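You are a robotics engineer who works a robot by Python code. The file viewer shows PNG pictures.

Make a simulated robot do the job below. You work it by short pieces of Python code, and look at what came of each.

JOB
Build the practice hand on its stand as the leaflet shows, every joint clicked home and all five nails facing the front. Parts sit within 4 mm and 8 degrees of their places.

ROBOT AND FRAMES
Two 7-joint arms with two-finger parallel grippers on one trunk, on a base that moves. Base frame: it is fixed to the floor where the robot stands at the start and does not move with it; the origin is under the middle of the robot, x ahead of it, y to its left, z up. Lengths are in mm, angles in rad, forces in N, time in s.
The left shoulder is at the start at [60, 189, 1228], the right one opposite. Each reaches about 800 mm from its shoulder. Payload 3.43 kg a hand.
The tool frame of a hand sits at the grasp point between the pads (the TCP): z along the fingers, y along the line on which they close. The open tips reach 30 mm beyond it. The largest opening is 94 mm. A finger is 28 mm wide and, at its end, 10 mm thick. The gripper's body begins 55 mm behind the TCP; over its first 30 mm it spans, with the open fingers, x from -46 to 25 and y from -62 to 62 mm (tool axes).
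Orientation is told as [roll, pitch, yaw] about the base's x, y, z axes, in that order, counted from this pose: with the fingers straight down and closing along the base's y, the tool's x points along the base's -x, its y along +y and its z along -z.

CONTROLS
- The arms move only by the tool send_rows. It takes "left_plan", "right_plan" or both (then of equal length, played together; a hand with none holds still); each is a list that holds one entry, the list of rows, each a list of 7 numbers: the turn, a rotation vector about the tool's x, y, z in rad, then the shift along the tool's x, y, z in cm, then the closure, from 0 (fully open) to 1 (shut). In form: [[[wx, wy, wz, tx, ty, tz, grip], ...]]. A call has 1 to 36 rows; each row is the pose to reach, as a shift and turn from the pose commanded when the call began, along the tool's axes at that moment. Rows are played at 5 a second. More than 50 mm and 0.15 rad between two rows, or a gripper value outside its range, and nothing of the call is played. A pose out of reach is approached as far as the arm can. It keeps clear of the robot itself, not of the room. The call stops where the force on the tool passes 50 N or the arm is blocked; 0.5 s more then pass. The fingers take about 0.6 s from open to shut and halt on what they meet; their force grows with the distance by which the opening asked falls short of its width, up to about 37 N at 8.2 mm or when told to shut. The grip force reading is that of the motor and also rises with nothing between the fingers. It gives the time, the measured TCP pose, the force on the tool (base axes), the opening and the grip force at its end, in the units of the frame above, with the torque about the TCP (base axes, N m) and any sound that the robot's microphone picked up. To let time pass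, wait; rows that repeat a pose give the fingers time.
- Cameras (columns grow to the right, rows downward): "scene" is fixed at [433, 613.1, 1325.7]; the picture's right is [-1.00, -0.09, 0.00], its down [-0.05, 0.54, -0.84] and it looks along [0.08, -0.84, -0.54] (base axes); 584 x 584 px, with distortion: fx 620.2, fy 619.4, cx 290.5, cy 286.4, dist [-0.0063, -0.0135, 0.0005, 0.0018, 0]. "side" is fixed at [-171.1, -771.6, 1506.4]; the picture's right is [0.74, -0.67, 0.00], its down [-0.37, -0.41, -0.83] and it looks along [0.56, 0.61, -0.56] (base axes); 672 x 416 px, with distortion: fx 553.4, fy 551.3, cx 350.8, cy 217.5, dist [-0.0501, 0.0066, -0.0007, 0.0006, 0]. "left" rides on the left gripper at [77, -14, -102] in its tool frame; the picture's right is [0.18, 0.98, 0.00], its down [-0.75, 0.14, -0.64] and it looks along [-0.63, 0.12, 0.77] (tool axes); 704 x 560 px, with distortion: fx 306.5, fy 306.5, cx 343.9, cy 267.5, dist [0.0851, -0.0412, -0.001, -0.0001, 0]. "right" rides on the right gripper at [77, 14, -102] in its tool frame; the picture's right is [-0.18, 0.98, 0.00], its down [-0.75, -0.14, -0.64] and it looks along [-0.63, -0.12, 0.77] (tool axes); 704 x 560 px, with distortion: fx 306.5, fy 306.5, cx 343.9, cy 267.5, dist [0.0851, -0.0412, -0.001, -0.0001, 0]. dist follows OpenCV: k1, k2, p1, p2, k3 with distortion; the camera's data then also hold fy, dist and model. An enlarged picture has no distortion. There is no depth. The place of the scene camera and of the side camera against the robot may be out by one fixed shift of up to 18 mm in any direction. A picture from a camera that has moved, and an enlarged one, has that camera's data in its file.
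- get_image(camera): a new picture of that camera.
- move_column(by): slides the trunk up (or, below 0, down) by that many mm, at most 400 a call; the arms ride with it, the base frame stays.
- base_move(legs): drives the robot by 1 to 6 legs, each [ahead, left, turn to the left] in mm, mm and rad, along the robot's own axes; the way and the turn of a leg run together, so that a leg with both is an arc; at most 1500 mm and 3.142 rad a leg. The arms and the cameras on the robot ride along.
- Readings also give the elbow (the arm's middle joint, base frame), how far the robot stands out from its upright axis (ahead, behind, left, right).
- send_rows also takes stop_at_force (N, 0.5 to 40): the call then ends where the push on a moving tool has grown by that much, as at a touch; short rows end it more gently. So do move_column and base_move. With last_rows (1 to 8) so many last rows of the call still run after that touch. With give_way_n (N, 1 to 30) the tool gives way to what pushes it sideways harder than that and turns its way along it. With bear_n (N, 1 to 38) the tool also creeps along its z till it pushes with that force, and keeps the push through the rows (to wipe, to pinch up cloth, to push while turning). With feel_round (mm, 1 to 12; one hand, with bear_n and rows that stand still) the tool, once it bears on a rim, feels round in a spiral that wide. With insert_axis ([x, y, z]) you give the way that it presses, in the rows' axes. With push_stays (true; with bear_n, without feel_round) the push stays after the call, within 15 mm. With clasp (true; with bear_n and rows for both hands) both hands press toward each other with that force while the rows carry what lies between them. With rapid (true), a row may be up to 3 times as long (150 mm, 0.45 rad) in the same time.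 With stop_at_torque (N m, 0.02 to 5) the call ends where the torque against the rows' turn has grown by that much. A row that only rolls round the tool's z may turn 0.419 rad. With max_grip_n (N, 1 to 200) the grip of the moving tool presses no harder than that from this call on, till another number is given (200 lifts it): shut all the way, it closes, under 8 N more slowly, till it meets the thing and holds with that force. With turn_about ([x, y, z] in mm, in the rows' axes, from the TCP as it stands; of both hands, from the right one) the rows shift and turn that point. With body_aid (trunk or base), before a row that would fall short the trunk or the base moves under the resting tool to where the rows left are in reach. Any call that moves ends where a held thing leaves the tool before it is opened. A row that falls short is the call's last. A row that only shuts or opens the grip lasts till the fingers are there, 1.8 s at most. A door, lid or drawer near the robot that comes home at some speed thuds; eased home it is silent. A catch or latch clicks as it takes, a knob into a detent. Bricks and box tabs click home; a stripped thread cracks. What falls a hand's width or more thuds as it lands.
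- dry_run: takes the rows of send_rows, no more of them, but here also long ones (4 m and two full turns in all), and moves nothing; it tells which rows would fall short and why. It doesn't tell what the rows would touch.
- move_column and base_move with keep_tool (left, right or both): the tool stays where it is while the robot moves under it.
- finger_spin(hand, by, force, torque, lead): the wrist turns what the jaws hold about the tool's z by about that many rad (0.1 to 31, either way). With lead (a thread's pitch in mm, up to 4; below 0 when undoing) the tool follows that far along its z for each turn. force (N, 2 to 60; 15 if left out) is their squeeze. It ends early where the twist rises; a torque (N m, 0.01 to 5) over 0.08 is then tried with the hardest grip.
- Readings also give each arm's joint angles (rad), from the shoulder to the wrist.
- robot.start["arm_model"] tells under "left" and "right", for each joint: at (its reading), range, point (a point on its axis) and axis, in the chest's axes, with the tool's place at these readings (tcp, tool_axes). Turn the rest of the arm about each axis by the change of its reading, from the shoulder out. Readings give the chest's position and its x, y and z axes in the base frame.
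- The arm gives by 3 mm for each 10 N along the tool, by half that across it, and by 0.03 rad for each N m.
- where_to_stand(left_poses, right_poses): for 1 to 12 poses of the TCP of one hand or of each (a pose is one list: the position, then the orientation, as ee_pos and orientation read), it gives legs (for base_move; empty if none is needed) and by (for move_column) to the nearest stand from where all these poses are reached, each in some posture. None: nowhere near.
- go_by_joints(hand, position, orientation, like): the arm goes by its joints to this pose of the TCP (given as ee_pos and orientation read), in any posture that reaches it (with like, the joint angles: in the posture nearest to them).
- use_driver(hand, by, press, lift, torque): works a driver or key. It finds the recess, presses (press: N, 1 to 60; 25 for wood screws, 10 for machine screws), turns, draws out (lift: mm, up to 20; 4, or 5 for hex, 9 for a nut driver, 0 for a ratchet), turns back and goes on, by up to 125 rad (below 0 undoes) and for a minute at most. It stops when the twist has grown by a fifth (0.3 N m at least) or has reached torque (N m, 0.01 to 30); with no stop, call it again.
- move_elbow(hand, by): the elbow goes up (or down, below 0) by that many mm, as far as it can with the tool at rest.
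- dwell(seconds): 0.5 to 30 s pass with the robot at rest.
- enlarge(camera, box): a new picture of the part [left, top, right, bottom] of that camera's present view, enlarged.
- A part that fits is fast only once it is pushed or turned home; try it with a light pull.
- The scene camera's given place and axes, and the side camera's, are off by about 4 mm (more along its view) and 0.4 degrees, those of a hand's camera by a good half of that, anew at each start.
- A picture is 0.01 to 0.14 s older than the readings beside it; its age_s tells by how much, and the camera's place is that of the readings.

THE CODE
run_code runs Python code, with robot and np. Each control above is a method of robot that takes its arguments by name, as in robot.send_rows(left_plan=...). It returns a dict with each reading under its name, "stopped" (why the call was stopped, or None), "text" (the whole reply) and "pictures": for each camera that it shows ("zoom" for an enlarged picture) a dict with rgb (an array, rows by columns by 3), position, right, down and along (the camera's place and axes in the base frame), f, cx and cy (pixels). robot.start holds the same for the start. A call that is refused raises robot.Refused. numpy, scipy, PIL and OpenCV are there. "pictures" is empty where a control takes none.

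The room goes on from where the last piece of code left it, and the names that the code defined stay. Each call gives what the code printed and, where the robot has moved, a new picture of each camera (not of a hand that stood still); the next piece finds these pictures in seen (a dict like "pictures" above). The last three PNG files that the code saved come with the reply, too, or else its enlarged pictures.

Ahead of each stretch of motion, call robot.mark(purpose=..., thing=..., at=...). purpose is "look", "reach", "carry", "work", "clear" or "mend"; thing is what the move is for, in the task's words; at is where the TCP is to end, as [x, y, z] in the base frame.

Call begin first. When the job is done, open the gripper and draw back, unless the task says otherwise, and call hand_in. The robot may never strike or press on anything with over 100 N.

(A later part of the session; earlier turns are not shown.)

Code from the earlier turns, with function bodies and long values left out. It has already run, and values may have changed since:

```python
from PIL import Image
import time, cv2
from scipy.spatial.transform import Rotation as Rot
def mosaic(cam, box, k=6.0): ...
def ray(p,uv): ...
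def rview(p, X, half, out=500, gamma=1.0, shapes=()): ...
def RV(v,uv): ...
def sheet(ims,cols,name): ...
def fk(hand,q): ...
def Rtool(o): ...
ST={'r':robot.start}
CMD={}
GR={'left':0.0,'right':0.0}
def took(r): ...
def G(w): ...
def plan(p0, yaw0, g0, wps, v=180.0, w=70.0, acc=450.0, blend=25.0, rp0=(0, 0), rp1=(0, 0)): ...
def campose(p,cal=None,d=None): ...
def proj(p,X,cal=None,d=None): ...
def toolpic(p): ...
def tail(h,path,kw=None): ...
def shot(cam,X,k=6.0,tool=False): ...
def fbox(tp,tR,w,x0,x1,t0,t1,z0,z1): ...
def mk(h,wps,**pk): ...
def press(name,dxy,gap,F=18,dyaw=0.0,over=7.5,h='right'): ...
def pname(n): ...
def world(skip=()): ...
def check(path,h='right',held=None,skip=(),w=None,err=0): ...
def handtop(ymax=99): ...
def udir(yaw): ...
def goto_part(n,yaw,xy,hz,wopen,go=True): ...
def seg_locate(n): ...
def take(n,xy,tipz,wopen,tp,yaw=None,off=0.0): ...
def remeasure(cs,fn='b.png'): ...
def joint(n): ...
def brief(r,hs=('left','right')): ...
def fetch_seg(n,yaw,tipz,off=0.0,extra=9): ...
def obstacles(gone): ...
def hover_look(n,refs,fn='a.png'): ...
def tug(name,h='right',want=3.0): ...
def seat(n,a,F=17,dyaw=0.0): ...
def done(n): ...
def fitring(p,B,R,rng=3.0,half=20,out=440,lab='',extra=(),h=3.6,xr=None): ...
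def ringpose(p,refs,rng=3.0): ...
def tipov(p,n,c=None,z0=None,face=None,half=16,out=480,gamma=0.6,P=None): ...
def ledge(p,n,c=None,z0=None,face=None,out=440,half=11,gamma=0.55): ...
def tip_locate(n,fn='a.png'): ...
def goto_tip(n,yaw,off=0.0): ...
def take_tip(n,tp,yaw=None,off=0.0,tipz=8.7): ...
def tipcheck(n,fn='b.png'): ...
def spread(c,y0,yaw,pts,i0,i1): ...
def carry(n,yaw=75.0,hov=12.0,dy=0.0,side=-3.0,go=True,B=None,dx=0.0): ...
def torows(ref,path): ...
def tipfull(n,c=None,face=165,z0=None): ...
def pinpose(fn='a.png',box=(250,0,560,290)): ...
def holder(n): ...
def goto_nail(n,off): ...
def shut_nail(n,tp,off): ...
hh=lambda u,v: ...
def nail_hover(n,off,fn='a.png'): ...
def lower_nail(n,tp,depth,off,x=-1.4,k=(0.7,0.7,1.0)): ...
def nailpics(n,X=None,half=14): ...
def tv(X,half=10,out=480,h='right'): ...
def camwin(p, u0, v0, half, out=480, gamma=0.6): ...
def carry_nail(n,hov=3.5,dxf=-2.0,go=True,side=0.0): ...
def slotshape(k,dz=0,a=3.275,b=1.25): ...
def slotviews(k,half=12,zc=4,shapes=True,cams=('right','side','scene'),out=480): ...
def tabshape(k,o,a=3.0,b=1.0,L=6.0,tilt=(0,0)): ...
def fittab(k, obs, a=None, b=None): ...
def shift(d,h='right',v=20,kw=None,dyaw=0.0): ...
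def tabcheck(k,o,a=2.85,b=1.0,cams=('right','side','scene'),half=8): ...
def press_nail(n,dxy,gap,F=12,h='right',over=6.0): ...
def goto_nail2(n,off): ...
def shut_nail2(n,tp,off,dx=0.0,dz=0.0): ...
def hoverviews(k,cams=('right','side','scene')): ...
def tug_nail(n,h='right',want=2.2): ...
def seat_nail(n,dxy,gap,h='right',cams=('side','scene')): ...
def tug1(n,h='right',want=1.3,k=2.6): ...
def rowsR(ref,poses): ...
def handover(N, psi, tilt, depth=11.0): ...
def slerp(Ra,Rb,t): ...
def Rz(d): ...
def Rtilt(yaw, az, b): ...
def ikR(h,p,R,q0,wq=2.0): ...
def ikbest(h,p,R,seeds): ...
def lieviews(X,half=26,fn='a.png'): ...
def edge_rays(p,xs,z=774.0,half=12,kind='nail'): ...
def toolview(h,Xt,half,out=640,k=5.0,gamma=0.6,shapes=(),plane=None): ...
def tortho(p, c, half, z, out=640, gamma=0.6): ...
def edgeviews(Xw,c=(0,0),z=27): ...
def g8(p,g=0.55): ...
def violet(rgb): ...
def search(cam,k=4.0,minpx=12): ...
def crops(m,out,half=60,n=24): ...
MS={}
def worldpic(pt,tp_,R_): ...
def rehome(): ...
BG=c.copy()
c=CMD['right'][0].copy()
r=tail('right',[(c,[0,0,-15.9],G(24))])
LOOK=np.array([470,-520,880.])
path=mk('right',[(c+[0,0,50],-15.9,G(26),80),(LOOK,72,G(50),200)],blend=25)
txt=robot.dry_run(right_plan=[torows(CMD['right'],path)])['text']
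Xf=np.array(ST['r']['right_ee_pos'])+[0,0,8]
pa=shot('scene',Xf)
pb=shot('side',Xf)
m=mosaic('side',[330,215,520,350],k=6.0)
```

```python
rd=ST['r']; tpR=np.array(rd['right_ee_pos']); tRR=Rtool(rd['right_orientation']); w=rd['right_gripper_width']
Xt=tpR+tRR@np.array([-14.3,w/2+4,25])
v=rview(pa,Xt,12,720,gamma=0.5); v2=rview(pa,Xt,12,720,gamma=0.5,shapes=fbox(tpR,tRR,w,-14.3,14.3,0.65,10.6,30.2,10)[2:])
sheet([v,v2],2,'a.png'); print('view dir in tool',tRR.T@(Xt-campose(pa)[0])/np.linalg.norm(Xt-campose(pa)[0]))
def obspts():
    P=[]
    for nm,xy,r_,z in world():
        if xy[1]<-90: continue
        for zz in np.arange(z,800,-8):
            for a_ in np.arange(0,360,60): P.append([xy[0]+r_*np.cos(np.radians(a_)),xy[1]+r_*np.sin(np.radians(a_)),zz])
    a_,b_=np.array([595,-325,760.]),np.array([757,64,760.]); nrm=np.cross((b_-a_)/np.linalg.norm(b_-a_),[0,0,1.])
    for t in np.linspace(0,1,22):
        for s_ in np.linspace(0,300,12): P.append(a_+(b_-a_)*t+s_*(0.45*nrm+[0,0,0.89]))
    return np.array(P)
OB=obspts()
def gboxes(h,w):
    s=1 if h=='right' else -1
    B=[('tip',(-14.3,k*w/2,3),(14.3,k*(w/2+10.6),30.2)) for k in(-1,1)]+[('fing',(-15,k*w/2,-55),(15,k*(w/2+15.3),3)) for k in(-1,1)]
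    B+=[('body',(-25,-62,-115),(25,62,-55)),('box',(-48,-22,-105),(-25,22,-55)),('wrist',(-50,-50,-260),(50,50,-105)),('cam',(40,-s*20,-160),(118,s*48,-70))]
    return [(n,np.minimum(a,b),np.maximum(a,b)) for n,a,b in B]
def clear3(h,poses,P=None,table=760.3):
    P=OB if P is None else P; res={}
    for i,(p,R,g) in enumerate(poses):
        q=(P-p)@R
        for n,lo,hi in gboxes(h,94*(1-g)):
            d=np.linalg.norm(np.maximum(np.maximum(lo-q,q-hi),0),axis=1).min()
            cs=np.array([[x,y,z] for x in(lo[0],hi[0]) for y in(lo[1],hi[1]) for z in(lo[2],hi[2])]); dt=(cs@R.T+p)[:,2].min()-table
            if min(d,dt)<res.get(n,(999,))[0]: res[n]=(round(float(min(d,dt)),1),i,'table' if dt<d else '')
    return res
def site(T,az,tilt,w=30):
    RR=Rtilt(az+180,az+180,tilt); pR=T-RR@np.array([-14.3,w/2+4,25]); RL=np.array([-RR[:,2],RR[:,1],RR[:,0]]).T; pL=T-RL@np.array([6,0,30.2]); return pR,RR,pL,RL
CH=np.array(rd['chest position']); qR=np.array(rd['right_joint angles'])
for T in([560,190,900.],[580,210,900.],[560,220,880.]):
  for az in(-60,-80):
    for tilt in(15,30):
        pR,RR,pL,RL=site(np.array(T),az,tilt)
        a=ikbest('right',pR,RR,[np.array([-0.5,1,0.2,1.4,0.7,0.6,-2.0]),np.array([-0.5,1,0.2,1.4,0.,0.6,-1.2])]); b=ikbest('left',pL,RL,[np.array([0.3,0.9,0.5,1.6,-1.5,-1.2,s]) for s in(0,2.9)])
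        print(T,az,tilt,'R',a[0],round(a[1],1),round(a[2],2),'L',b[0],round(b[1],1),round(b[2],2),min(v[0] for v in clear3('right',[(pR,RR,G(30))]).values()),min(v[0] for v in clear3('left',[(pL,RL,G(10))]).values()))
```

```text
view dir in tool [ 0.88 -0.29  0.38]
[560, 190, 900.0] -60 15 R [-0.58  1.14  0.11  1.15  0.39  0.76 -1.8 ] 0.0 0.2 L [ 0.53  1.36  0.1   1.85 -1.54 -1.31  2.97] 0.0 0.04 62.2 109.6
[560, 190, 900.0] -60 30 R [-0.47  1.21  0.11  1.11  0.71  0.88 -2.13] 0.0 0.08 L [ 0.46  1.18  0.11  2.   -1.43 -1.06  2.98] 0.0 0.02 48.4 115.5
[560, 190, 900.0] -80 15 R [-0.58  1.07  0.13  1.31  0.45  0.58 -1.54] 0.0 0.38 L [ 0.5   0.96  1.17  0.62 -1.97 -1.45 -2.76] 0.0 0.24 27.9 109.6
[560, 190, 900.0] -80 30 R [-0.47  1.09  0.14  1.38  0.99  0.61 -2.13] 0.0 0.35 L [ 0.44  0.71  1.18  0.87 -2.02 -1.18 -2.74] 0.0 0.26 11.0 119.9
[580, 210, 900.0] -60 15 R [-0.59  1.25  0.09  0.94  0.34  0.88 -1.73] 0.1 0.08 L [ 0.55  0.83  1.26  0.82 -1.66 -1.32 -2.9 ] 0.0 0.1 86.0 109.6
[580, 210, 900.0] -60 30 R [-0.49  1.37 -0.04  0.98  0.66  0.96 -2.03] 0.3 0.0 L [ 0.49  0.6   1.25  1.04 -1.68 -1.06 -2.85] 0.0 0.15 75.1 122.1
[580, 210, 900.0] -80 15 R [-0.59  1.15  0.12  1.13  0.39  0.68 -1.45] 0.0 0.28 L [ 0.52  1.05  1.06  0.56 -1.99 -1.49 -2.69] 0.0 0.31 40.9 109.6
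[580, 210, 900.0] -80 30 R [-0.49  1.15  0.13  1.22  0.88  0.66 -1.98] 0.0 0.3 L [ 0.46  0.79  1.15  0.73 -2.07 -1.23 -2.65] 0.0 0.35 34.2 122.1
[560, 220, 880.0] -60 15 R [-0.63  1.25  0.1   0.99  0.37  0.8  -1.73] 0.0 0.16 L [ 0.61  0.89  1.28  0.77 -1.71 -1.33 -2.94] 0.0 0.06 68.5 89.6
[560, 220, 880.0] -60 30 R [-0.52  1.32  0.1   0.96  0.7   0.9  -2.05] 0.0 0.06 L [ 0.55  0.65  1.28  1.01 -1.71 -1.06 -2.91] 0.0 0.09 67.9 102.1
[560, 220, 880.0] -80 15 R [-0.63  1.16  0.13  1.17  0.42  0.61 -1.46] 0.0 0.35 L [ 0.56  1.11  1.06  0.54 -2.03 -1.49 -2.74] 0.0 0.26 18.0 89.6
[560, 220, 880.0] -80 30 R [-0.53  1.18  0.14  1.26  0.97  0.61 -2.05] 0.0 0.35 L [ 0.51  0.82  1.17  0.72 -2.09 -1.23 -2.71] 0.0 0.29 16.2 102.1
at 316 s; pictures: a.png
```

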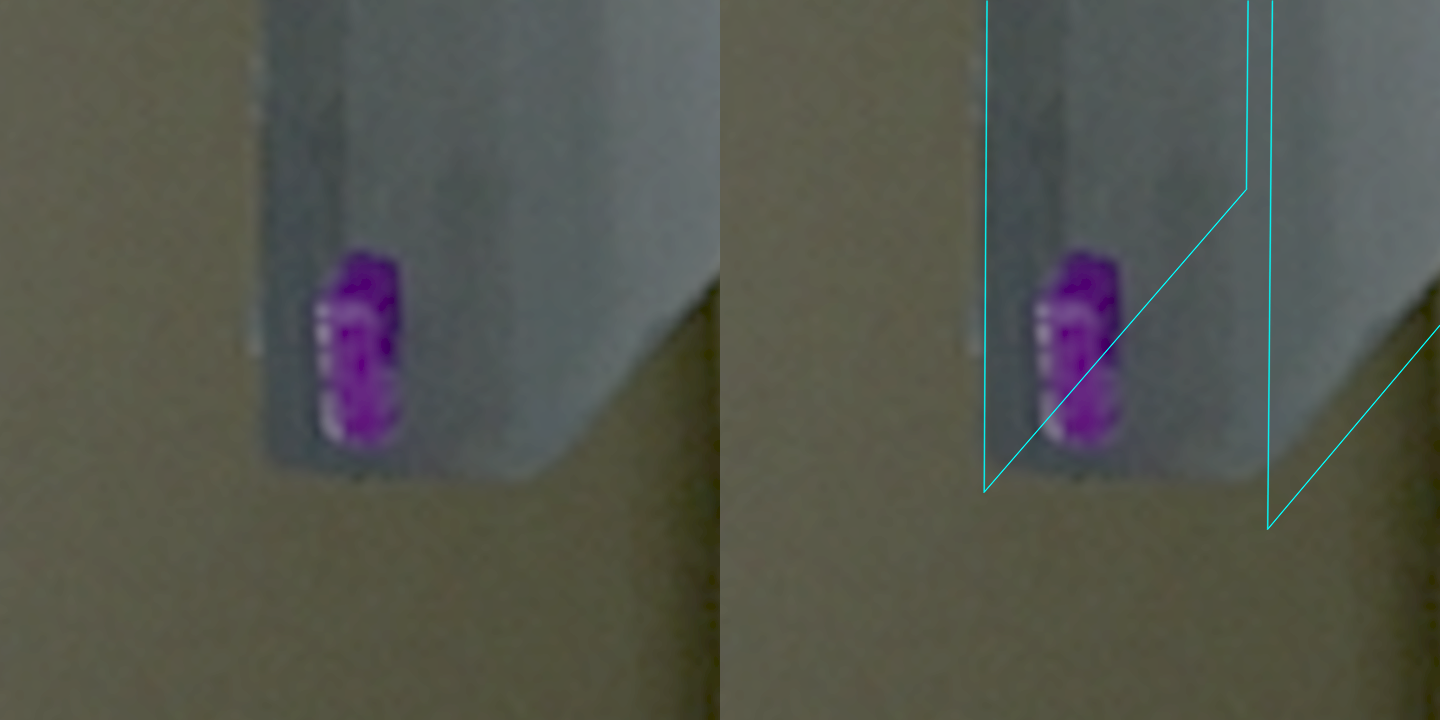

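```python
def site(T,az,tilt,w=24):
    RR=Rtilt(az+90,az+180,tilt); pR=T-RR@np.array([-14.3,w/2+4,25]); RL=np.array([-RR[:,0],-RR[:,2],-RR[:,1]]).T; pL=T-RL@np.array([-14.3,0,30.2-9]); return pR,RR,pL,RL
def rollz(R,d): return R@Rz(d)
for T in([560,190,910.],[575,210,910.],[560,220,900.]):
  for az in(-65,-80):
    for tilt in(15,25):
        pR,RR,pL,RL=site(np.array(T),az,tilt); RL2=np.array([RR[:,2],np.cross(-RR[:,1],RR[:,2]),-RR[:,1]]).T
        a=ikbest('right',pR,RR,[np.array([-0.5,1,0.2,1.4,0.7,0.6,-0.5])]); b=ikbest('left',pL,RL,[np.array([0.3,0.9,0.5,1.6,-1.5,-1.2,-1.5])]); b2=ikbest('left',pL,RL2,[b[0]*[1,1,1,1,1,1,0]])
        print(T,az,tilt,'R',a[0],round(a[1],1),round(a[2],2),'L',b[0],round(b[1],1),round(b[2],2),b2[0][6].round(2),[min(v[0] for v in clear3(h,[(p_,R_,G(24))]).values()) for h,p_,R_ in(('right',pR,RR),('left',pL,RL),('left',pL,RL2))])
```

```text
[560, 190, 910.0] -65 15 R [-0.58  1.01  0.13  1.4   0.46  0.61 -0.24] 0.0 0.35 L [ 0.5   1.12  0.5   1.5  -1.64 -1.31 -1.55] 0.0 0.7 0.02 [47.2, 109.5, 59.3]
[560, 190, 910.0] -65 25 R [-0.5   1.04  0.13  1.41  0.75  0.67 -0.55] 0.0 0.29 L [ 0.46  1.    0.5   1.61 -1.61 -1.13 -1.53] 0.0 0.87 0.04 [35.9, 114.5, 81.3]
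[560, 190, 910.0] -80 15 R [-0.6   0.97  0.14  1.5   0.53  0.49 -0.04] 0.0 0.47 L [ 0.46  1.17  0.5   1.25 -1.91 -1.38 -1.35] 0.0 0.63 0.22 [40.2, 109.5, 59.3]
[560, 190, 910.0] -80 25 R [-0.53  0.98  0.14  1.55  0.96  0.51 -0.51] 0.0 0.45 L [ 0.43  1.05  0.5   1.37 -1.91 -1.2  -1.34] 0.0 0.81 0.23 [21.9, 112.1, 81.3]
[575, 210, 910.0] -65 15 R [-0.6   1.07  0.12  1.26  0.42  0.69 -0.16] 0.0 0.27 L [ 0.53  1.14  0.5   1.4  -1.69 -1.32 -1.47] 0.0 0.69 0.1 [67.6, 109.5, 59.3]
[575, 210, 910.0] -65 25 R [-0.53  1.1   0.12  1.27  0.69  0.73 -0.45] 0.0 0.23 L [ 0.49  1.02  0.5   1.51 -1.68 -1.14 -1.44] 0.0 0.86 0.13 [46.6, 125.4, 81.3]
[575, 210, 910.0] -80 15 R [-0.62  1.02  0.13  1.36  0.46  0.55  0.06] 0.0 0.41 L [ 0.49  1.21  0.48  1.15 -1.95 -1.41 -1.27] 0.0 0.6 0.3 [57.0, 109.5, 59.3]
[575, 210, 910.0] -80 25 R [-0.55  1.03  0.14  1.43  0.86  0.55 -0.38] 0.0 0.41 L [ 0.46  1.07  0.5   1.26 -1.97 -1.24 -1.26] 0.0 0.77 0.31 [42.6, 125.4, 81.3]
[560, 220, 900.0] -65 15 R [-0.63  1.08  0.12  1.29  0.44  0.64 -0.16] 0.0 0.32 L [ 0.57  1.16  0.5   1.41 -1.72 -1.32 -1.5 ] 0.0 0.69 0.07 [63.1, 99.5, 49.3]
[560, 220, 900.0] -65 25 R [-0.56  1.11  0.13  1.3   0.73  0.69 -0.47] 0.0 0.27 L [ 0.53  1.04  0.5   1.52 -1.7  -1.14 -1.48] 0.0 0.86 0.09 [54.0, 115.4, 71.3]
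[560, 220, 900.0] -80 15 R [-0.65  1.03  0.14  1.39  0.49  0.51  0.06] 0.0 0.45 L [ 0.53  1.23  0.49  1.16 -1.98 -1.41 -1.31] 0.0 0.6 0.26 [59.3, 99.5, 49.3]
[560, 220, 900.0] -80 25 R [-0.58  1.04  0.14  1.45  0.93  0.51 -0.41] 0.0 0.45 L [ 0.49  1.09  0.5   1.28 -1.99 -1.23 -1.3 ] 0.0 0.78 0.27 [44.3, 115.4, 71.3]
at 316 s; pictures: none, as the robot has not moved
```

```python
def ang(Ra,Rb): return np.degrees(np.linalg.norm(Rot.from_matrix(Rb@Ra.T).as_rotvec()))
def planR(h,wps,start=None,**pk):
    p0,R0_,g0=start or (CMD[h][0],CMD[h][1],GR[h]); Rs=[R0_]+[w_[1] for w_ in wps]; A=np.r_[0,np.cumsum([ang(a,b)+1e-6 for a,b in zip(Rs[:-1],Rs[1:])])]
    pk.setdefault('w',42.)
    for it in range(30):
        pl=plan(p0,0,g0,[(w_[0],A[i+1],w_[2],*w_[3:]) for i,w_ in enumerate(wps)],**pk); out=[]
        for p,o,g in pl:
            i=int(np.clip(np.searchsorted(A,o[2])-1,0,len(wps)-1)); out.append((p,slerp(Rs[i],Rs[i+1],np.clip((o[2]-A[i])/(A[i+1]-A[i]),0,1)),g))
        out[-1]=(out[-1][0],Rs[-1],out[-1][2]); sq=[(p0,R0_,g0)]+out
        if max(ang(a[1],b[1]) for a,b in zip(sq[:-1],sq[1:]))<8.3 and max(np.linalg.norm(a[0]-b[0]) for a,b in zip(sq[:-1],sq[1:]))<49: return out
        pk['w']*=0.96; pk['v']=pk.get('v',180)*0.98
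    raise Exception('no plan')
def both(L=None,R=None,kw=None,dry=False):
    n=max(len(L or []),len(R or [])); a={}
    for h,P in(('left',L),('right',R)):
        if P: a[h+'_plan']=[rowsR(CMD[h],P+[P[-1]]*(n-len(P)))]
    if dry: return robot.dry_run(**a)['text']
    r=took(robot.send_rows(**a,**(kw or {})))
    for h,P in(('left',L),('right',R)):
        if P: CMD[h]=(np.array(P[-1][0],float),P[-1][1]); GR[h]=P[-1][2]; print(h,'rows',n,'err',np.array(r[h+'_ee_pos'])-P[-1][0],'rot',round(ang(Rtool(r[h+'_orientation']),P[-1][1]),2))
    brief(r,[h for h,P in(('left',L),('right',R)) if P]); return r
def jpath(h,qa,qb,pa,Ra,pb,Rb,n=8):
    # waypoints along a straight joint path, corrected to the given end poses
    F=[fk(h,qa+(qb-qa)*t) for t in np.linspace(0,1,n+1)]; ea=pa-(F[0][0]+CH); eb=pb-(F[-1][0]+CH); out=[]
    for t,(x,R,_) in list(zip(np.linspace(0,1,n+1),F))[1:]:
        out.append((x+CH+ea*(1-t)+eb*t,slerp(Ra@F[0][1].T,Rb@F[-1][1].T,t)@R))
    return out
T=np.array([570,210,905.]); pR,RR,pL,RL=site(T,-75,20); pre=pL-30*RL[:,2]-8*RR[:,0]
qL=np.array(ST['r']['left_joint angles']); qb=ikbest('left',pre,RL,[np.array([0.5,1.1,0.5,1.4,-1.8,-1.3,-1.4])])[0]; print(qb)
JW=jpath('left',qL,qb,CMD['left'][0],CMD['left'][1],pre,RL)
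PL=planR('left',[(p,R,G(59+(16-59)*(i+1)/8)) for i,(p,R) in enumerate(JW)],blend=15,v=150)
Rv=lambda y:Rtool([0,0,np.radians(y)])
PR=planR('right',[([515,-330,980],Rv(65),G(40)),([540,-90,1085],Rv(45),G(30)),([555,70,1078],Rtilt(30,100,10),G(26)),(pR+[0,-8,50],RR,G(24)),(pR,RR,G(24),100)],blend=[60,50,45,20],v=210)
print(len(PL),len(PR)); print('L',clear3('left',PL)); print('R',clear3('right',PR)); print(np.array([p for p,_,_ in PL])[::3])
print(both(PL,PR,dry=True))
```

```text
[ 0.56  1.11  0.5   1.25 -1.95 -1.31 -1.29]
43 28
L {'tip': (134.4, 42, 'table'), 'fing': (139.3, 42, 'table'), 'body': (122.8, 42, 'table'), 'box': (160.3, 42, 'table'), 'wrist': (151.1, 42, 'table'), 'cam': (141.0, 42, 'table')}
R {'tip': (23.8, 16, ''), 'fing': (48.5, 16, ''), 'body': (47.5, 27, ''), 'box': (110.6, 27, ''), 'wrist': (58.1, 27, ''), 'cam': (73.6, 22, '')}
[[ 359.92  393.89 1028.68]
 [ 399.69  425.36 1018.03]
 [ 427.27  441.73 1011.62]
 [ 469.19  457.12 1003.6 ]
 [ 498.89  461.48  998.2 ]
 [ 538.76  460.78  991.18]
 [ 566.71  451.73  985.47]
 [ 596.32  436.75  978.72]
 [ 616.45  414.25  971.58]
 [ 630.26  391.37  964.77]
 [ 635.4   360.94  956.17]
 [ 632.99  335.99  948.79]
 [ 620.86  305.71  939.27]
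 [ 601.28  282.94  930.78]
 [ 579.09  262.24  922.51]]
Traceback (most recent call last):
  File "code153", line 35, in <module>
    print(both(PL,PR,dry=True))
          ~~~~^^^^^^^^^^^^^^^^
  File "code153", line 17, in both
    if dry: return robot.dry_run(**a)['text']
                   ~~~~~~~~~~~~~^^^^^
Refused: the rows must be a list of 1 to 36 entries
at 316 s; pictures: none, as the robot has not moved
```

```python
p0=CMD['left'][0]
for pull_ in(0.6,0.4,0.2,0.0):
    W_=[]
    for i in(1,3,5,7):
        t=(i+1)/8; p,R=JW[i]; W_.append((p*(1-pull_)+(p0+(pre-p0)*t)*pull_,R,G(59+(16-59)*t)))
    PL=planR('left',W_,blend=45,v=170,w=45)
    q=qL.copy(); dmin=1e9
    for p,R,g in PL:
        q,e=ikR('left',p,R,q); pts=fk('left',q)[2]+CH; seg=np.r_[np.linspace(pts[1],pts[3],8),np.linspace(pts[3],pts[5],8)]; dmin=min(dmin,np.linalg.norm(seg-[433,613,1326],axis=1).min())
    txt=both(PL[:36],PR,dry=True); print(pull_,len(PL),round(dmin),q,txt)
    if 'every row' in txt and len(PL)<=36: break
```

```text
0.6 30 255 [ 0.56  0.89  1.09  0.69 -1.99 -1.39 -1.11] every row is in reach
at 316 s; pictures: scene, side
```

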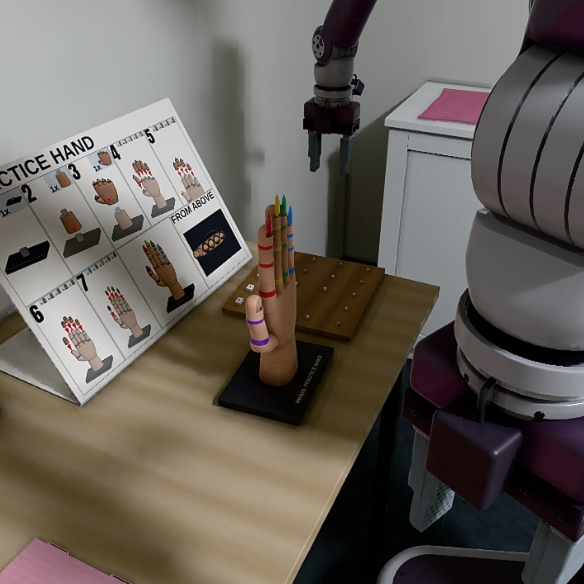

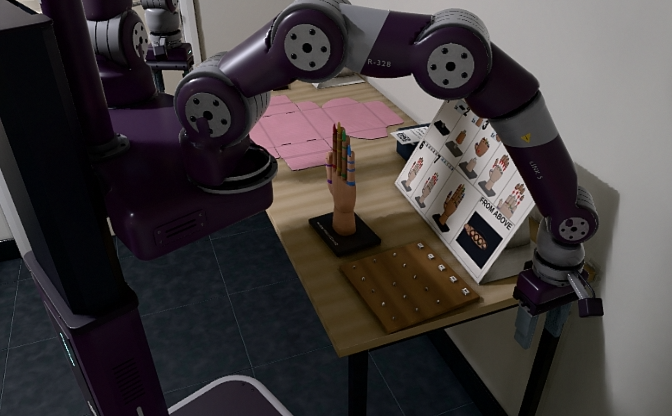

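```python
def gpts(h,p,R,g):
    P=[]
    for n,lo,hi in gboxes(h,94*(1-g)):
        ax=[np.linspace(lo[i],hi[i],max(2,int((hi[i]-lo[i])/(4 if n=='tip' else 12))+1)) for i in range(3)]; P.append(np.stack(np.meshgrid(*ax),-1).reshape(-1,3))
    return np.vstack(P)@R.T+p
def mutual(L,R):
    n=max(len(L),len(R)); L=L+[L[-1]]*(n-len(L)); R=R+[R[-1]]*(n-len(R)); best={}
    for i,(l,r_) in enumerate(zip(L,R)):
        for k,v in clear3('left',[l],P=gpts('right',*r_),table=-1e4).items():
            if v[0]<best.get(k,(999,))[0]: best[k]=(v[0],i)
    return best
cl=clear3('left',PL); mu=mutual(PL,PR); print(cl); print(mu)
if min(v[0] for v in cl.values())>30 and min(v[0] for v in mu.values())>10:
    robot.mark(purpose='mend',thing=pname('Np'),at=[float(x) for x in pR])
    r=both(PL,PR); print(r['left_joint angles'],r['right_joint angles'])
    pl_=shot('left',T,k=4); ps_=shot('scene',T); pd_=shot('side',T)
    sheet([rview(pl_,T,22,600,gamma=0.5),rview(ps_,T,30,600,gamma=0.5)],2,'a.png')
```

```text
{'tip': (134.4, 29, 'table'), 'fing': (139.3, 29, 'table'), 'body': (122.8, 29, 'table'), 'box': (160.3, 29, 'table'), 'wrist': (151.1, 29, 'table'), 'cam': (141.0, 29, 'table')}
{'tip': (12.6, 29), 'fing': (37.5, 29), 'body': (62.8, 29), 'box': (82.4, 27), 'wrist': (114.2, 29), 'cam': (109.2, 29)}
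left rows 30 err [ 0.51  1.96 -3.41] rot 0.63
right rows 30 err [0.11 1.08 2.18] rot 0.23
  t 322.9 left [579.6 264.2 919.1] [  70.19   -0.29 -165.53] F [-0.4 -0.1  0.1] w 16.2 gf 0.0
  t 322.9 right [562.4 184.6 925.2] [19.82 -0.11 14.9 ] F [0.3 0.2 1. ] w 25.0 gf 0.1
[0.555, 0.953, 0.92, 0.866, -1.981, -1.365, -1.176] [-0.579, 0.871, 0.494, 1.138, 0.597, 0.607, -0.171]
at 323 s; pictures: scene, right, left, side, a.png
```

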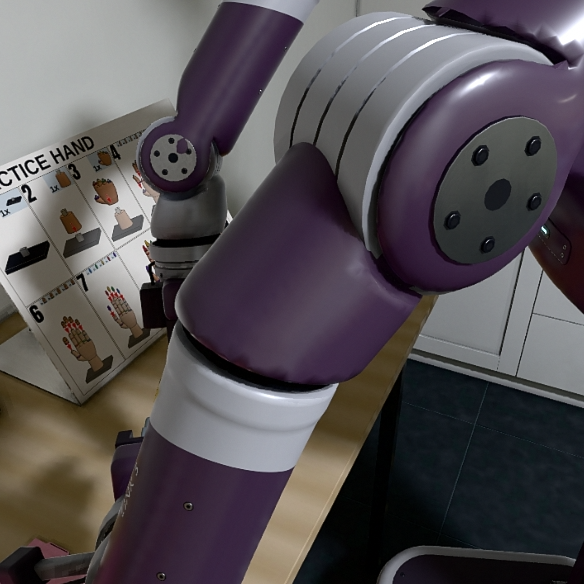

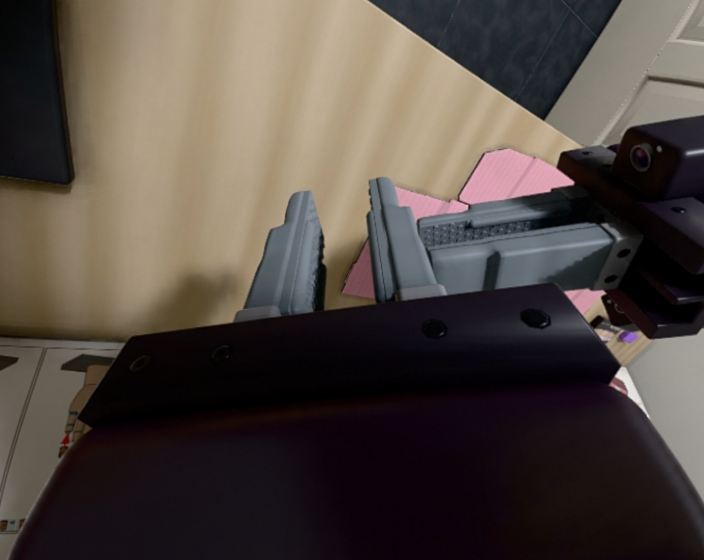

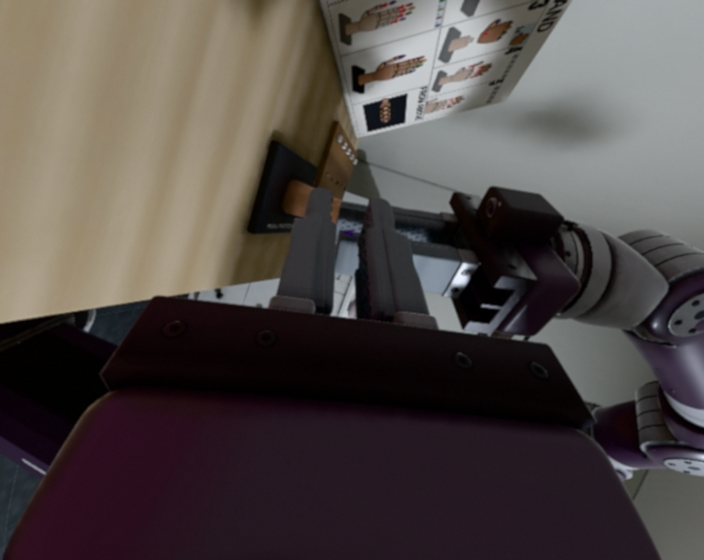

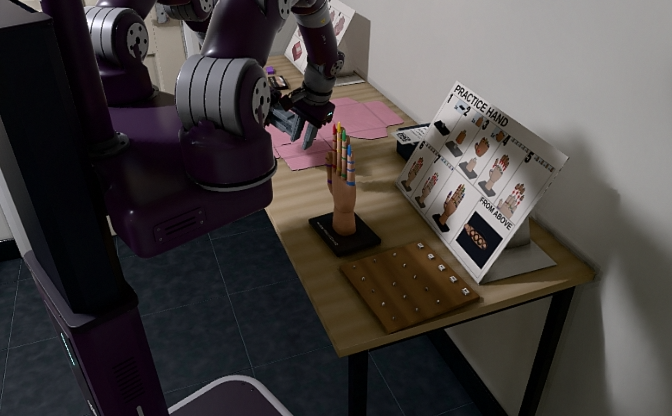

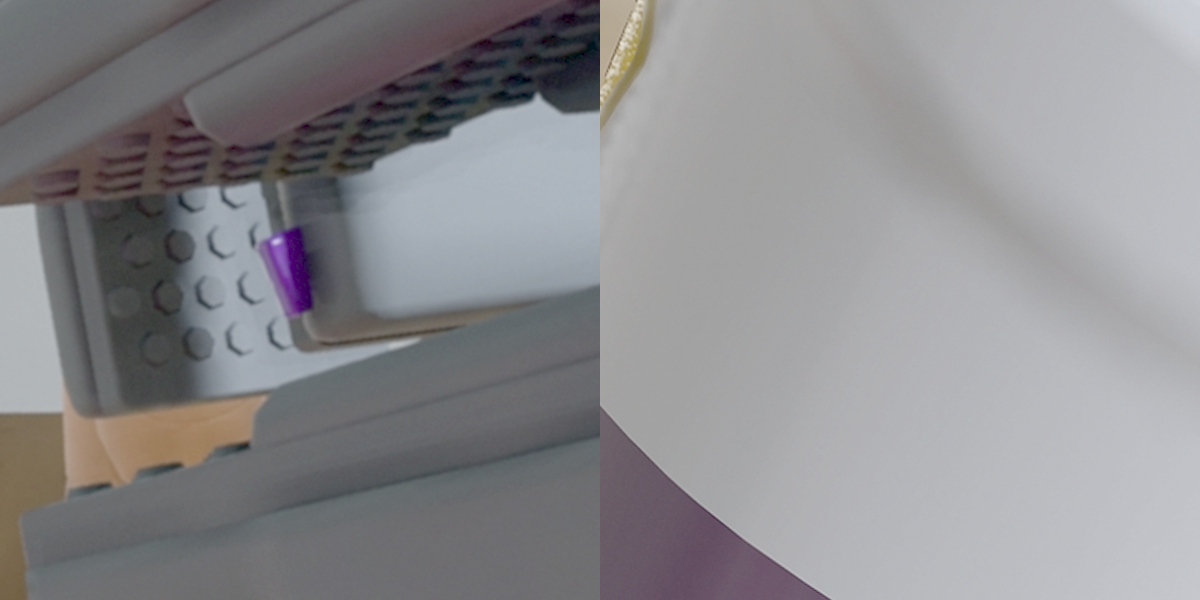

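```python
def tpose(h,rd=None):
    rd=rd or ST['r']; return np.array(rd[h+'_ee_pos']),Rtool(rd[h+'_orientation'])
def relpose(rd=None):
    pl,Rl=tpose('left',rd); pr,Rr=tpose('right',rd); return Rl.T@(pr-pl),Rl.T@Rr   # right tool in the left tool's frame
def tview(p,X,half,up,out=700,gamma=0.5,shapes=(),cols=None):
    C,R=campose(p); X=np.asarray(X,float); a=X-C; d=np.linalg.norm(a); a/=d
    r=np.cross(a,up); r/=np.linalg.norm(r); dn=np.cross(a,r); R2=np.array([r,dn,a]).T
    f=out/2/half*d; K2=np.array([[f,0,out/2],[0,f,out/2],[0,0,1]]); K=np.array([[p['f'],0,p['cx']],[0,p['f'],p['cy']],[0,0,1]])
    H=K@R.T@R2@np.linalg.inv(K2); im=cv2.warpPerspective(p['rgb'],H,(out,out),flags=cv2.INTER_CUBIC|cv2.WARP_INVERSE_MAP)
    im=(((im/255.)**gamma)*255).astype(np.uint8).copy(); Hi=np.linalg.inv(H)
    for i,sh in enumerate(shapes):
        q=proj(p,np.asarray(sh,float).reshape(-1,3)); q=np.c_[q,np.ones(len(q))]@Hi.T; q=q[:,:2]/q[:,2:]
        if len(q)==1: cv2.drawMarker(im,tuple(int(round(v)) for v in q[0]),(0,255,0),cv2.MARKER_CROSS,9,1)
        else: cv2.polylines(im,[np.round(q*16).astype(np.int32)],False,cols[i] if cols else (0,255,255),1,cv2.LINE_AA,4)
    return dict(im=im,H=H,p=p)
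def slab(w,s,z0=29.6,z1=15,a=14.0): return [np.array([[x,s*(w/2+y),z] for x,z in[(-a,z1),(-a,z0),(a,z0),(a,z1)]]) for y in(0.65,3.4)]
tr,Rr_=relpose(); wR=ST['r']['right_gripper_width']; wL=ST['r']['left_gripper_width']; print(tr,Rr_)
Tl=tr+Rr_@np.array([-14.3,wR/2+4,25]); print('tab in left tool',Tl)
PLa=toolpic(shot('left',Tl,k=6,tool=True))
sh=[s_@Rr_.T+tr for s in(-1,1) for s_ in slab(wR,s)]; own=[s_ for s in(-1,1) for s_ in slab(wL,s)]
A=tview(PLa,Tl,10,[0,1,0]); B=tview(PLa,Tl+[6,0,-4],26,[0,1,0],shapes=sh+own,cols=[(0,255,255)]*4+[(255,255,0)]*4)
sheet([A,B],2,'a.png')
Tr_=np.array([-14.3,wR/2+25,20.]); PRa=toolpic(shot('right',Tr_,k=3.5,tool=True))
shl=[(s_-tr)@Rr_ for s in(-1,1) for s_ in slab(wL,s,z1=0)]
C_=tview(PRa,Tr_,45,[0,0,-1],out=900,shapes=shl+[s_ for s in(-1,1) for s_ in slab(wR,s)],cols=[(0,255,255)]*4+[(255,255,0)]*4); sheet([C_],1,'b.png')
```

```text
[-36.58  30.23  66.46] [[-1.   -0.01  0.  ]
 [-0.    0.   -1.  ]
 [ 0.01 -1.   -0.  ]]
tab in left tool [-22.33   5.3   49.82]
at 323 s; pictures: a.png, b.png
```

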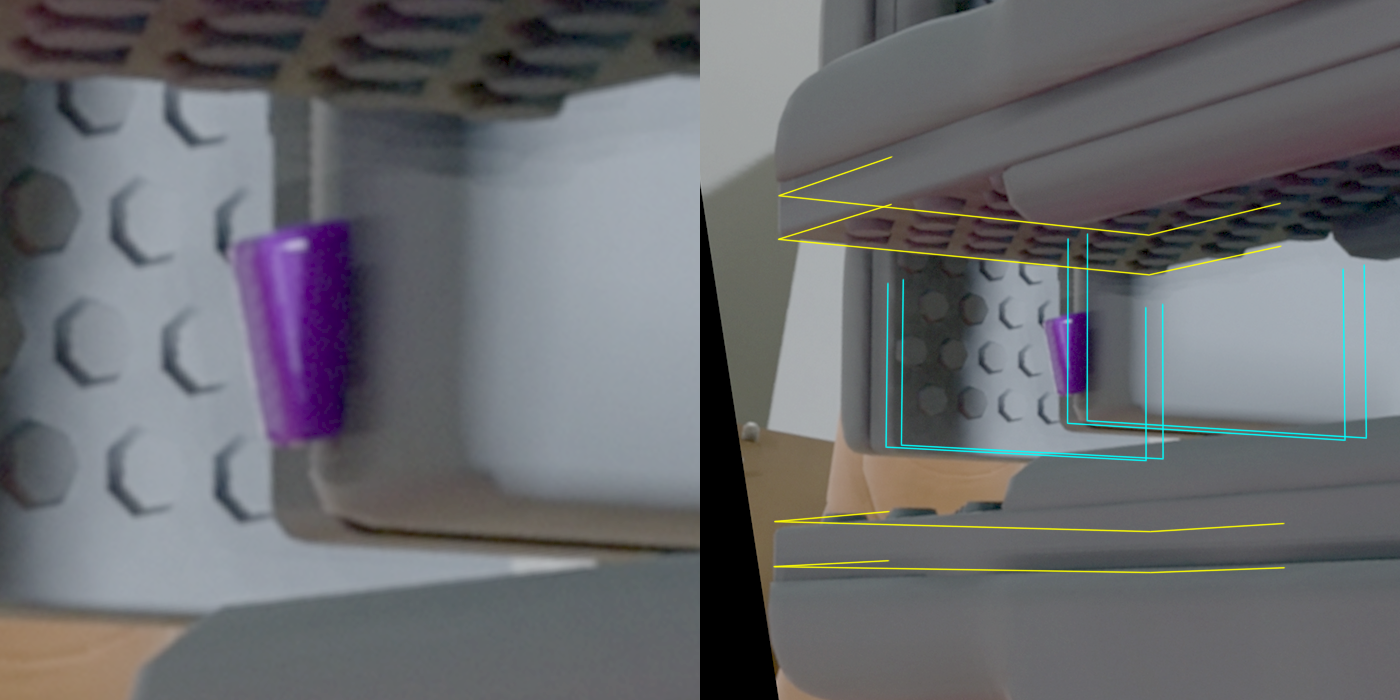

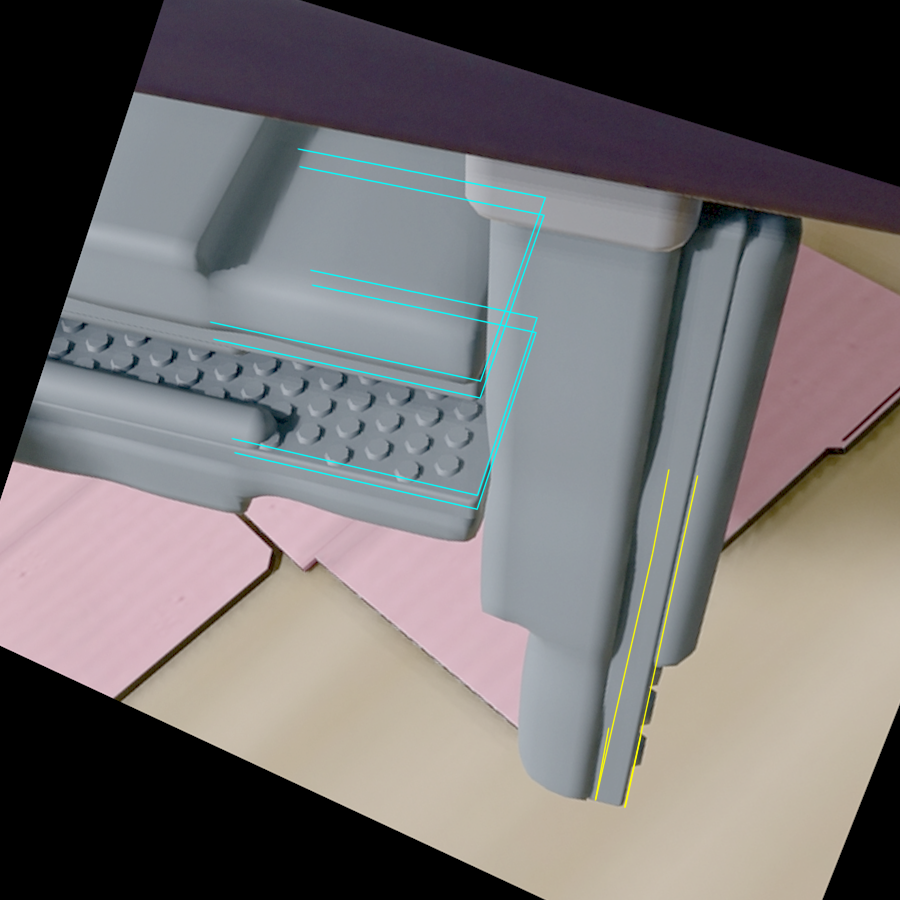

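```python
def rayplane(v,uv,n,d):
    C,dr=ray(*RV(v,uv)); n=np.asarray(n,float); return C+dr*(d-n@C)/(n@dr)
# correction of the right tool's place in the left frame, from the slab corner seen in the left picture
cor=rayplane(A,(276,535),[0,0,1],(tr+Rr_@[-14,wR/2+0.65,29.6])[2]); dcor=cor-(tr+Rr_@[-14,wR/2+0.65,29.6]); print('slab corner seen - model',dcor)
trc=tr+dcor
toR=lambda X:(X-trc)@Rr_
for nm,uv,yy in(('end top inner',(235,246),2.7),('end top outer',(293,229),4.6),('end bottom inner',(272,444),2.7),('end bottom outer',(322,438),4.6),('root top',(350,221),4.6),('root bottom',(340,434),4.6)):
    X_=rayplane(A,uv,Rr_[:,1],Rr_[:,1]@trc+wR/2+yy); print(nm,toR(X_)-[0,wR/2,0])
def leftpose(xe,ze,roll,w,dep=9.0):
    # left TCP pose in the right tool's frame: its upper pad's near edge at (xe, ze), the tab dep mm inside its tips
    Rl=np.array([[-1,0,0],[0,0,-1],[0,-1,0.]]).T@Rz(-roll)
    return np.array([xe,wR/2+3.7,ze])-Rl@np.array([-14.0,w/2,30.2-dep]),Rl
def toworld(pR_,Rl):
    # commanded left pose that gives this pose in the right tool's frame, from the present relative pose
    Rt=Rr_@Rl; pt=trc+Rr_@pR_; p,R=CMD['left']; return p+R@pt,R@Rt
p_,R_=leftpose(-15.8,19.5,12,16); print(R_)
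pw,Rw_=toworld(p_,R_); pw2,Rw2=toworld(*leftpose(-14.0,28,25,16))
print(both([(pw-12*Rw_[:,2],Rw_,G(16)),(pw,Rw_,G(16)),(pw2,Rw2,G(16))],dry=True))
```

```text
slab corner seen - model [ 0.6  -0.48  0.  ]
end top inner [-16.78   2.7   21.61]
end top outer [-16.06   4.6   21.28]
end bottom inner [-15.49   2.7   27.21]
end bottom outer [-15.04   4.6   27.17]
root top [-14.11   4.6   20.89]
root bottom [-14.43   4.6   27.02]
[[-0.98 -0.21  0.  ]
 [ 0.    0.   -1.  ]
 [ 0.21 -0.98  0.  ]]
every row is in reach
at 323 s; pictures: scene, side
```

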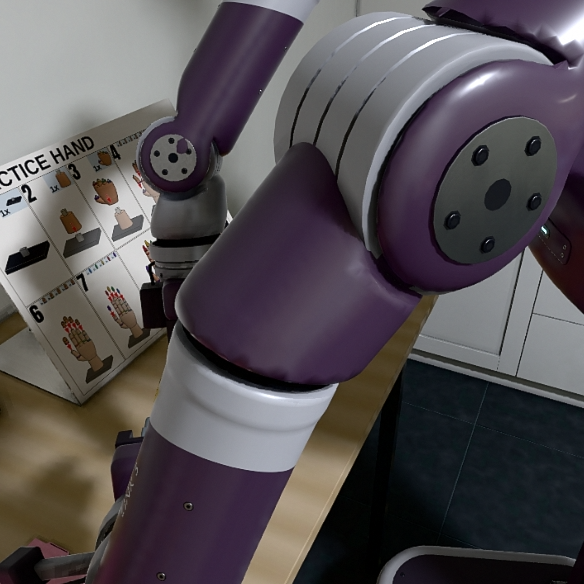

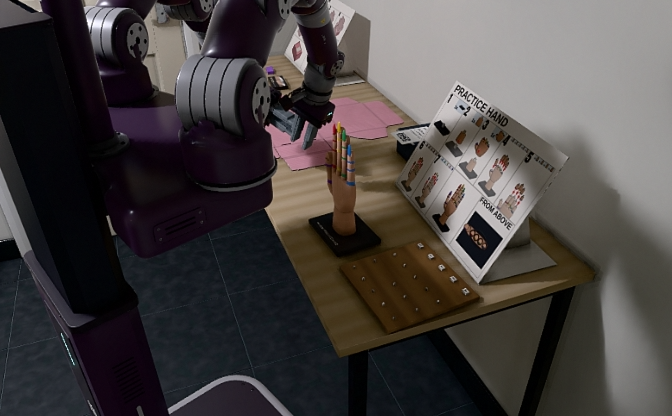

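```python
def leftlook(fn='a.png',half=12,extra=(),centre=(-14.3,4,25),ref=None):
    global tr,Rr_,wL
    tr,Rr_=relpose(); wL=ST['r']['left_gripper_width']; Tl=tr+Rr_@(np.array(centre)+[0,wR/2,0])
    P=toolpic(shot('left',Tl,k=6,tool=True)); up=-Rr_[:,2]
    sh=[s_@Rr_.T+tr for s_ in slab(wR,1)]; own=[s_ for s in(-1,1) for s_ in slab(wL,s)]
    A=tview(P,Tl,half,up,out=700); B=tview(P,Tl,half*1.8,up,out=700,shapes=sh+own,cols=[(0,255,255)]*2+[(255,255,0)]*4)
    sheet([A,B] if ref is None else [ref,A],2,fn); e=(np.array([-14.0,wL/2,21.2])-tr)@Rr_
    print('upper pad edge in right tool (readings)',e-[0,wR/2,0],'roll',np.degrees(np.arctan2(Rr_[0,2],-Rr_[0,0])).round(1)); return A
pw,Rw_=toworld(*leftpose(-15.9,19.0,12,16)); pm,Rm_=toworld(*leftpose(-18.5,18.5,12,16))
PL=planR('left',[(pm-13*Rm_[:,2],Rm_,G(16),45),(pm-1*Rm_[:,2],Rm_,G(16),30),(pw,Rw_,G(16),15)],blend=4)
robot.mark(purpose='mend',thing=pname('Np'),at=[float(x) for x in pw])
r=both(PL,kw=dict(stop_at_force=5)); A=leftlook()
```

```text
left rows 9 err [-0.61  1.28 -3.09] rot 0.3
  t 325.1 left [577.5 235.2 909.7] [  69.84  -10.83 -160.66] F [-1.2  1.5 -0.2] w 16.2 gf 0.0
upper pad edge in right tool (readings) [-15.68   3.29  19.09] roll 11.8
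at 325 s; pictures: scene, left, side, a.png
```

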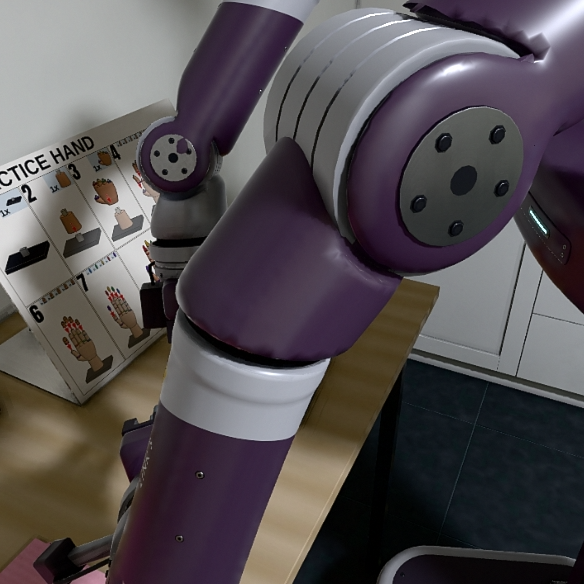

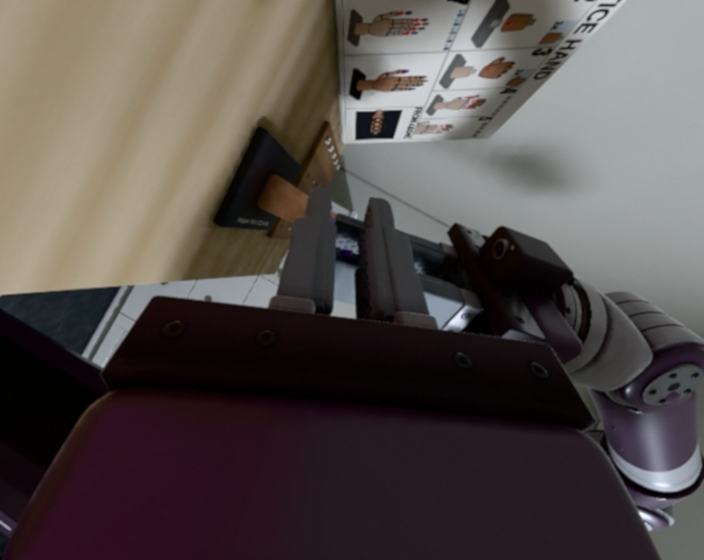

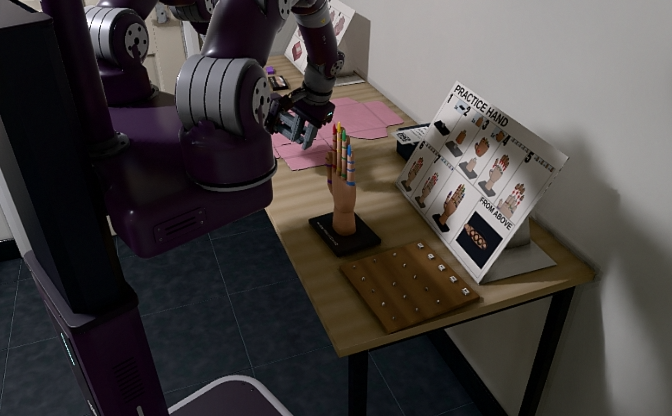

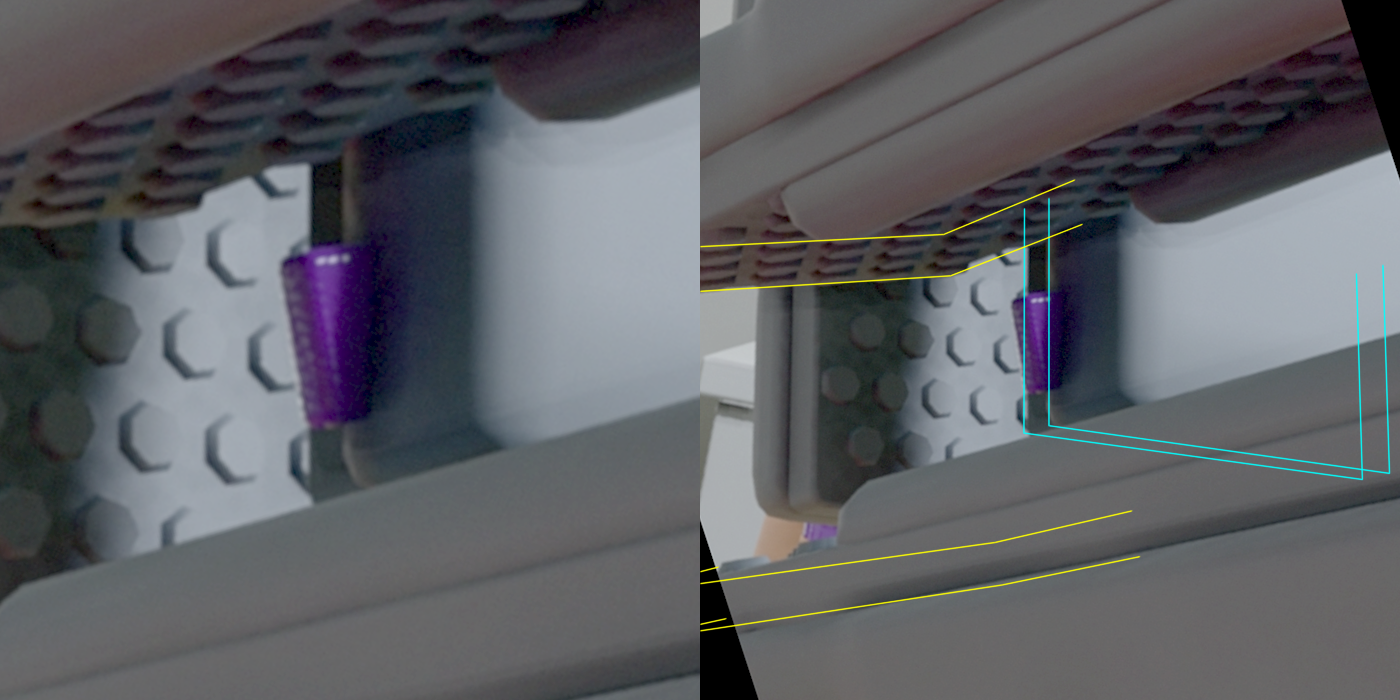

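```python
def lmove(steps,hold=3,kw=None,piv=None):
    # steps: cumulative (dx,dy,dz in the right tool's axes, roll deg, opening or None); roll about piv (left tool point)
    p0,R0_=CMD['left']; Rr=CMD['right'][1]; piv=np.array([-14.0,94*(1-GR['left'])/2,21.2]) if piv is None else np.asarray(piv,float); P=[]
    for s in steps:
        R=R0_@Rz(-s[3]); g=GR['left'] if len(s)<5 or s[4] is None else G(s[4]); P.append((p0+R0_@piv+Rr@np.array(s[:3],float)-R@piv,R,g))
    r=both(P+[P[-1]]*hold,kw=kw); Rt=tpose('right')[1]
    print('   F on left in right axes',Rt.T@np.array(r['left_wrist_force']),' on right',Rt.T@np.array(r['right_wrist_force']),'stopped',r['stopped']); return r
A0=A
r=lmove([(0.7,0,0.3,0),(1.4,0,0.8,0),(1.4,0,1.6,0)],kw=dict(stop_at_force=5)); A=leftlook(ref=A0)
```

```text
left rows 6 err [ 0.68  0.21 -2.89] rot 0.3
  t 326.4 left [577.3 234.3 908.4] [  69.84  -10.83 -160.66] F [-0.8  0.3  0. ] w 16.2 gf 0.0
   F on left in right axes [0.7  0.47 0.17]  on right [-0.42  0.31  0.33] stopped None
upper pad edge in right tool (readings) [-15.25   2.08  20.04] roll 11.8
at 326 s; pictures: scene, side, a.png
```

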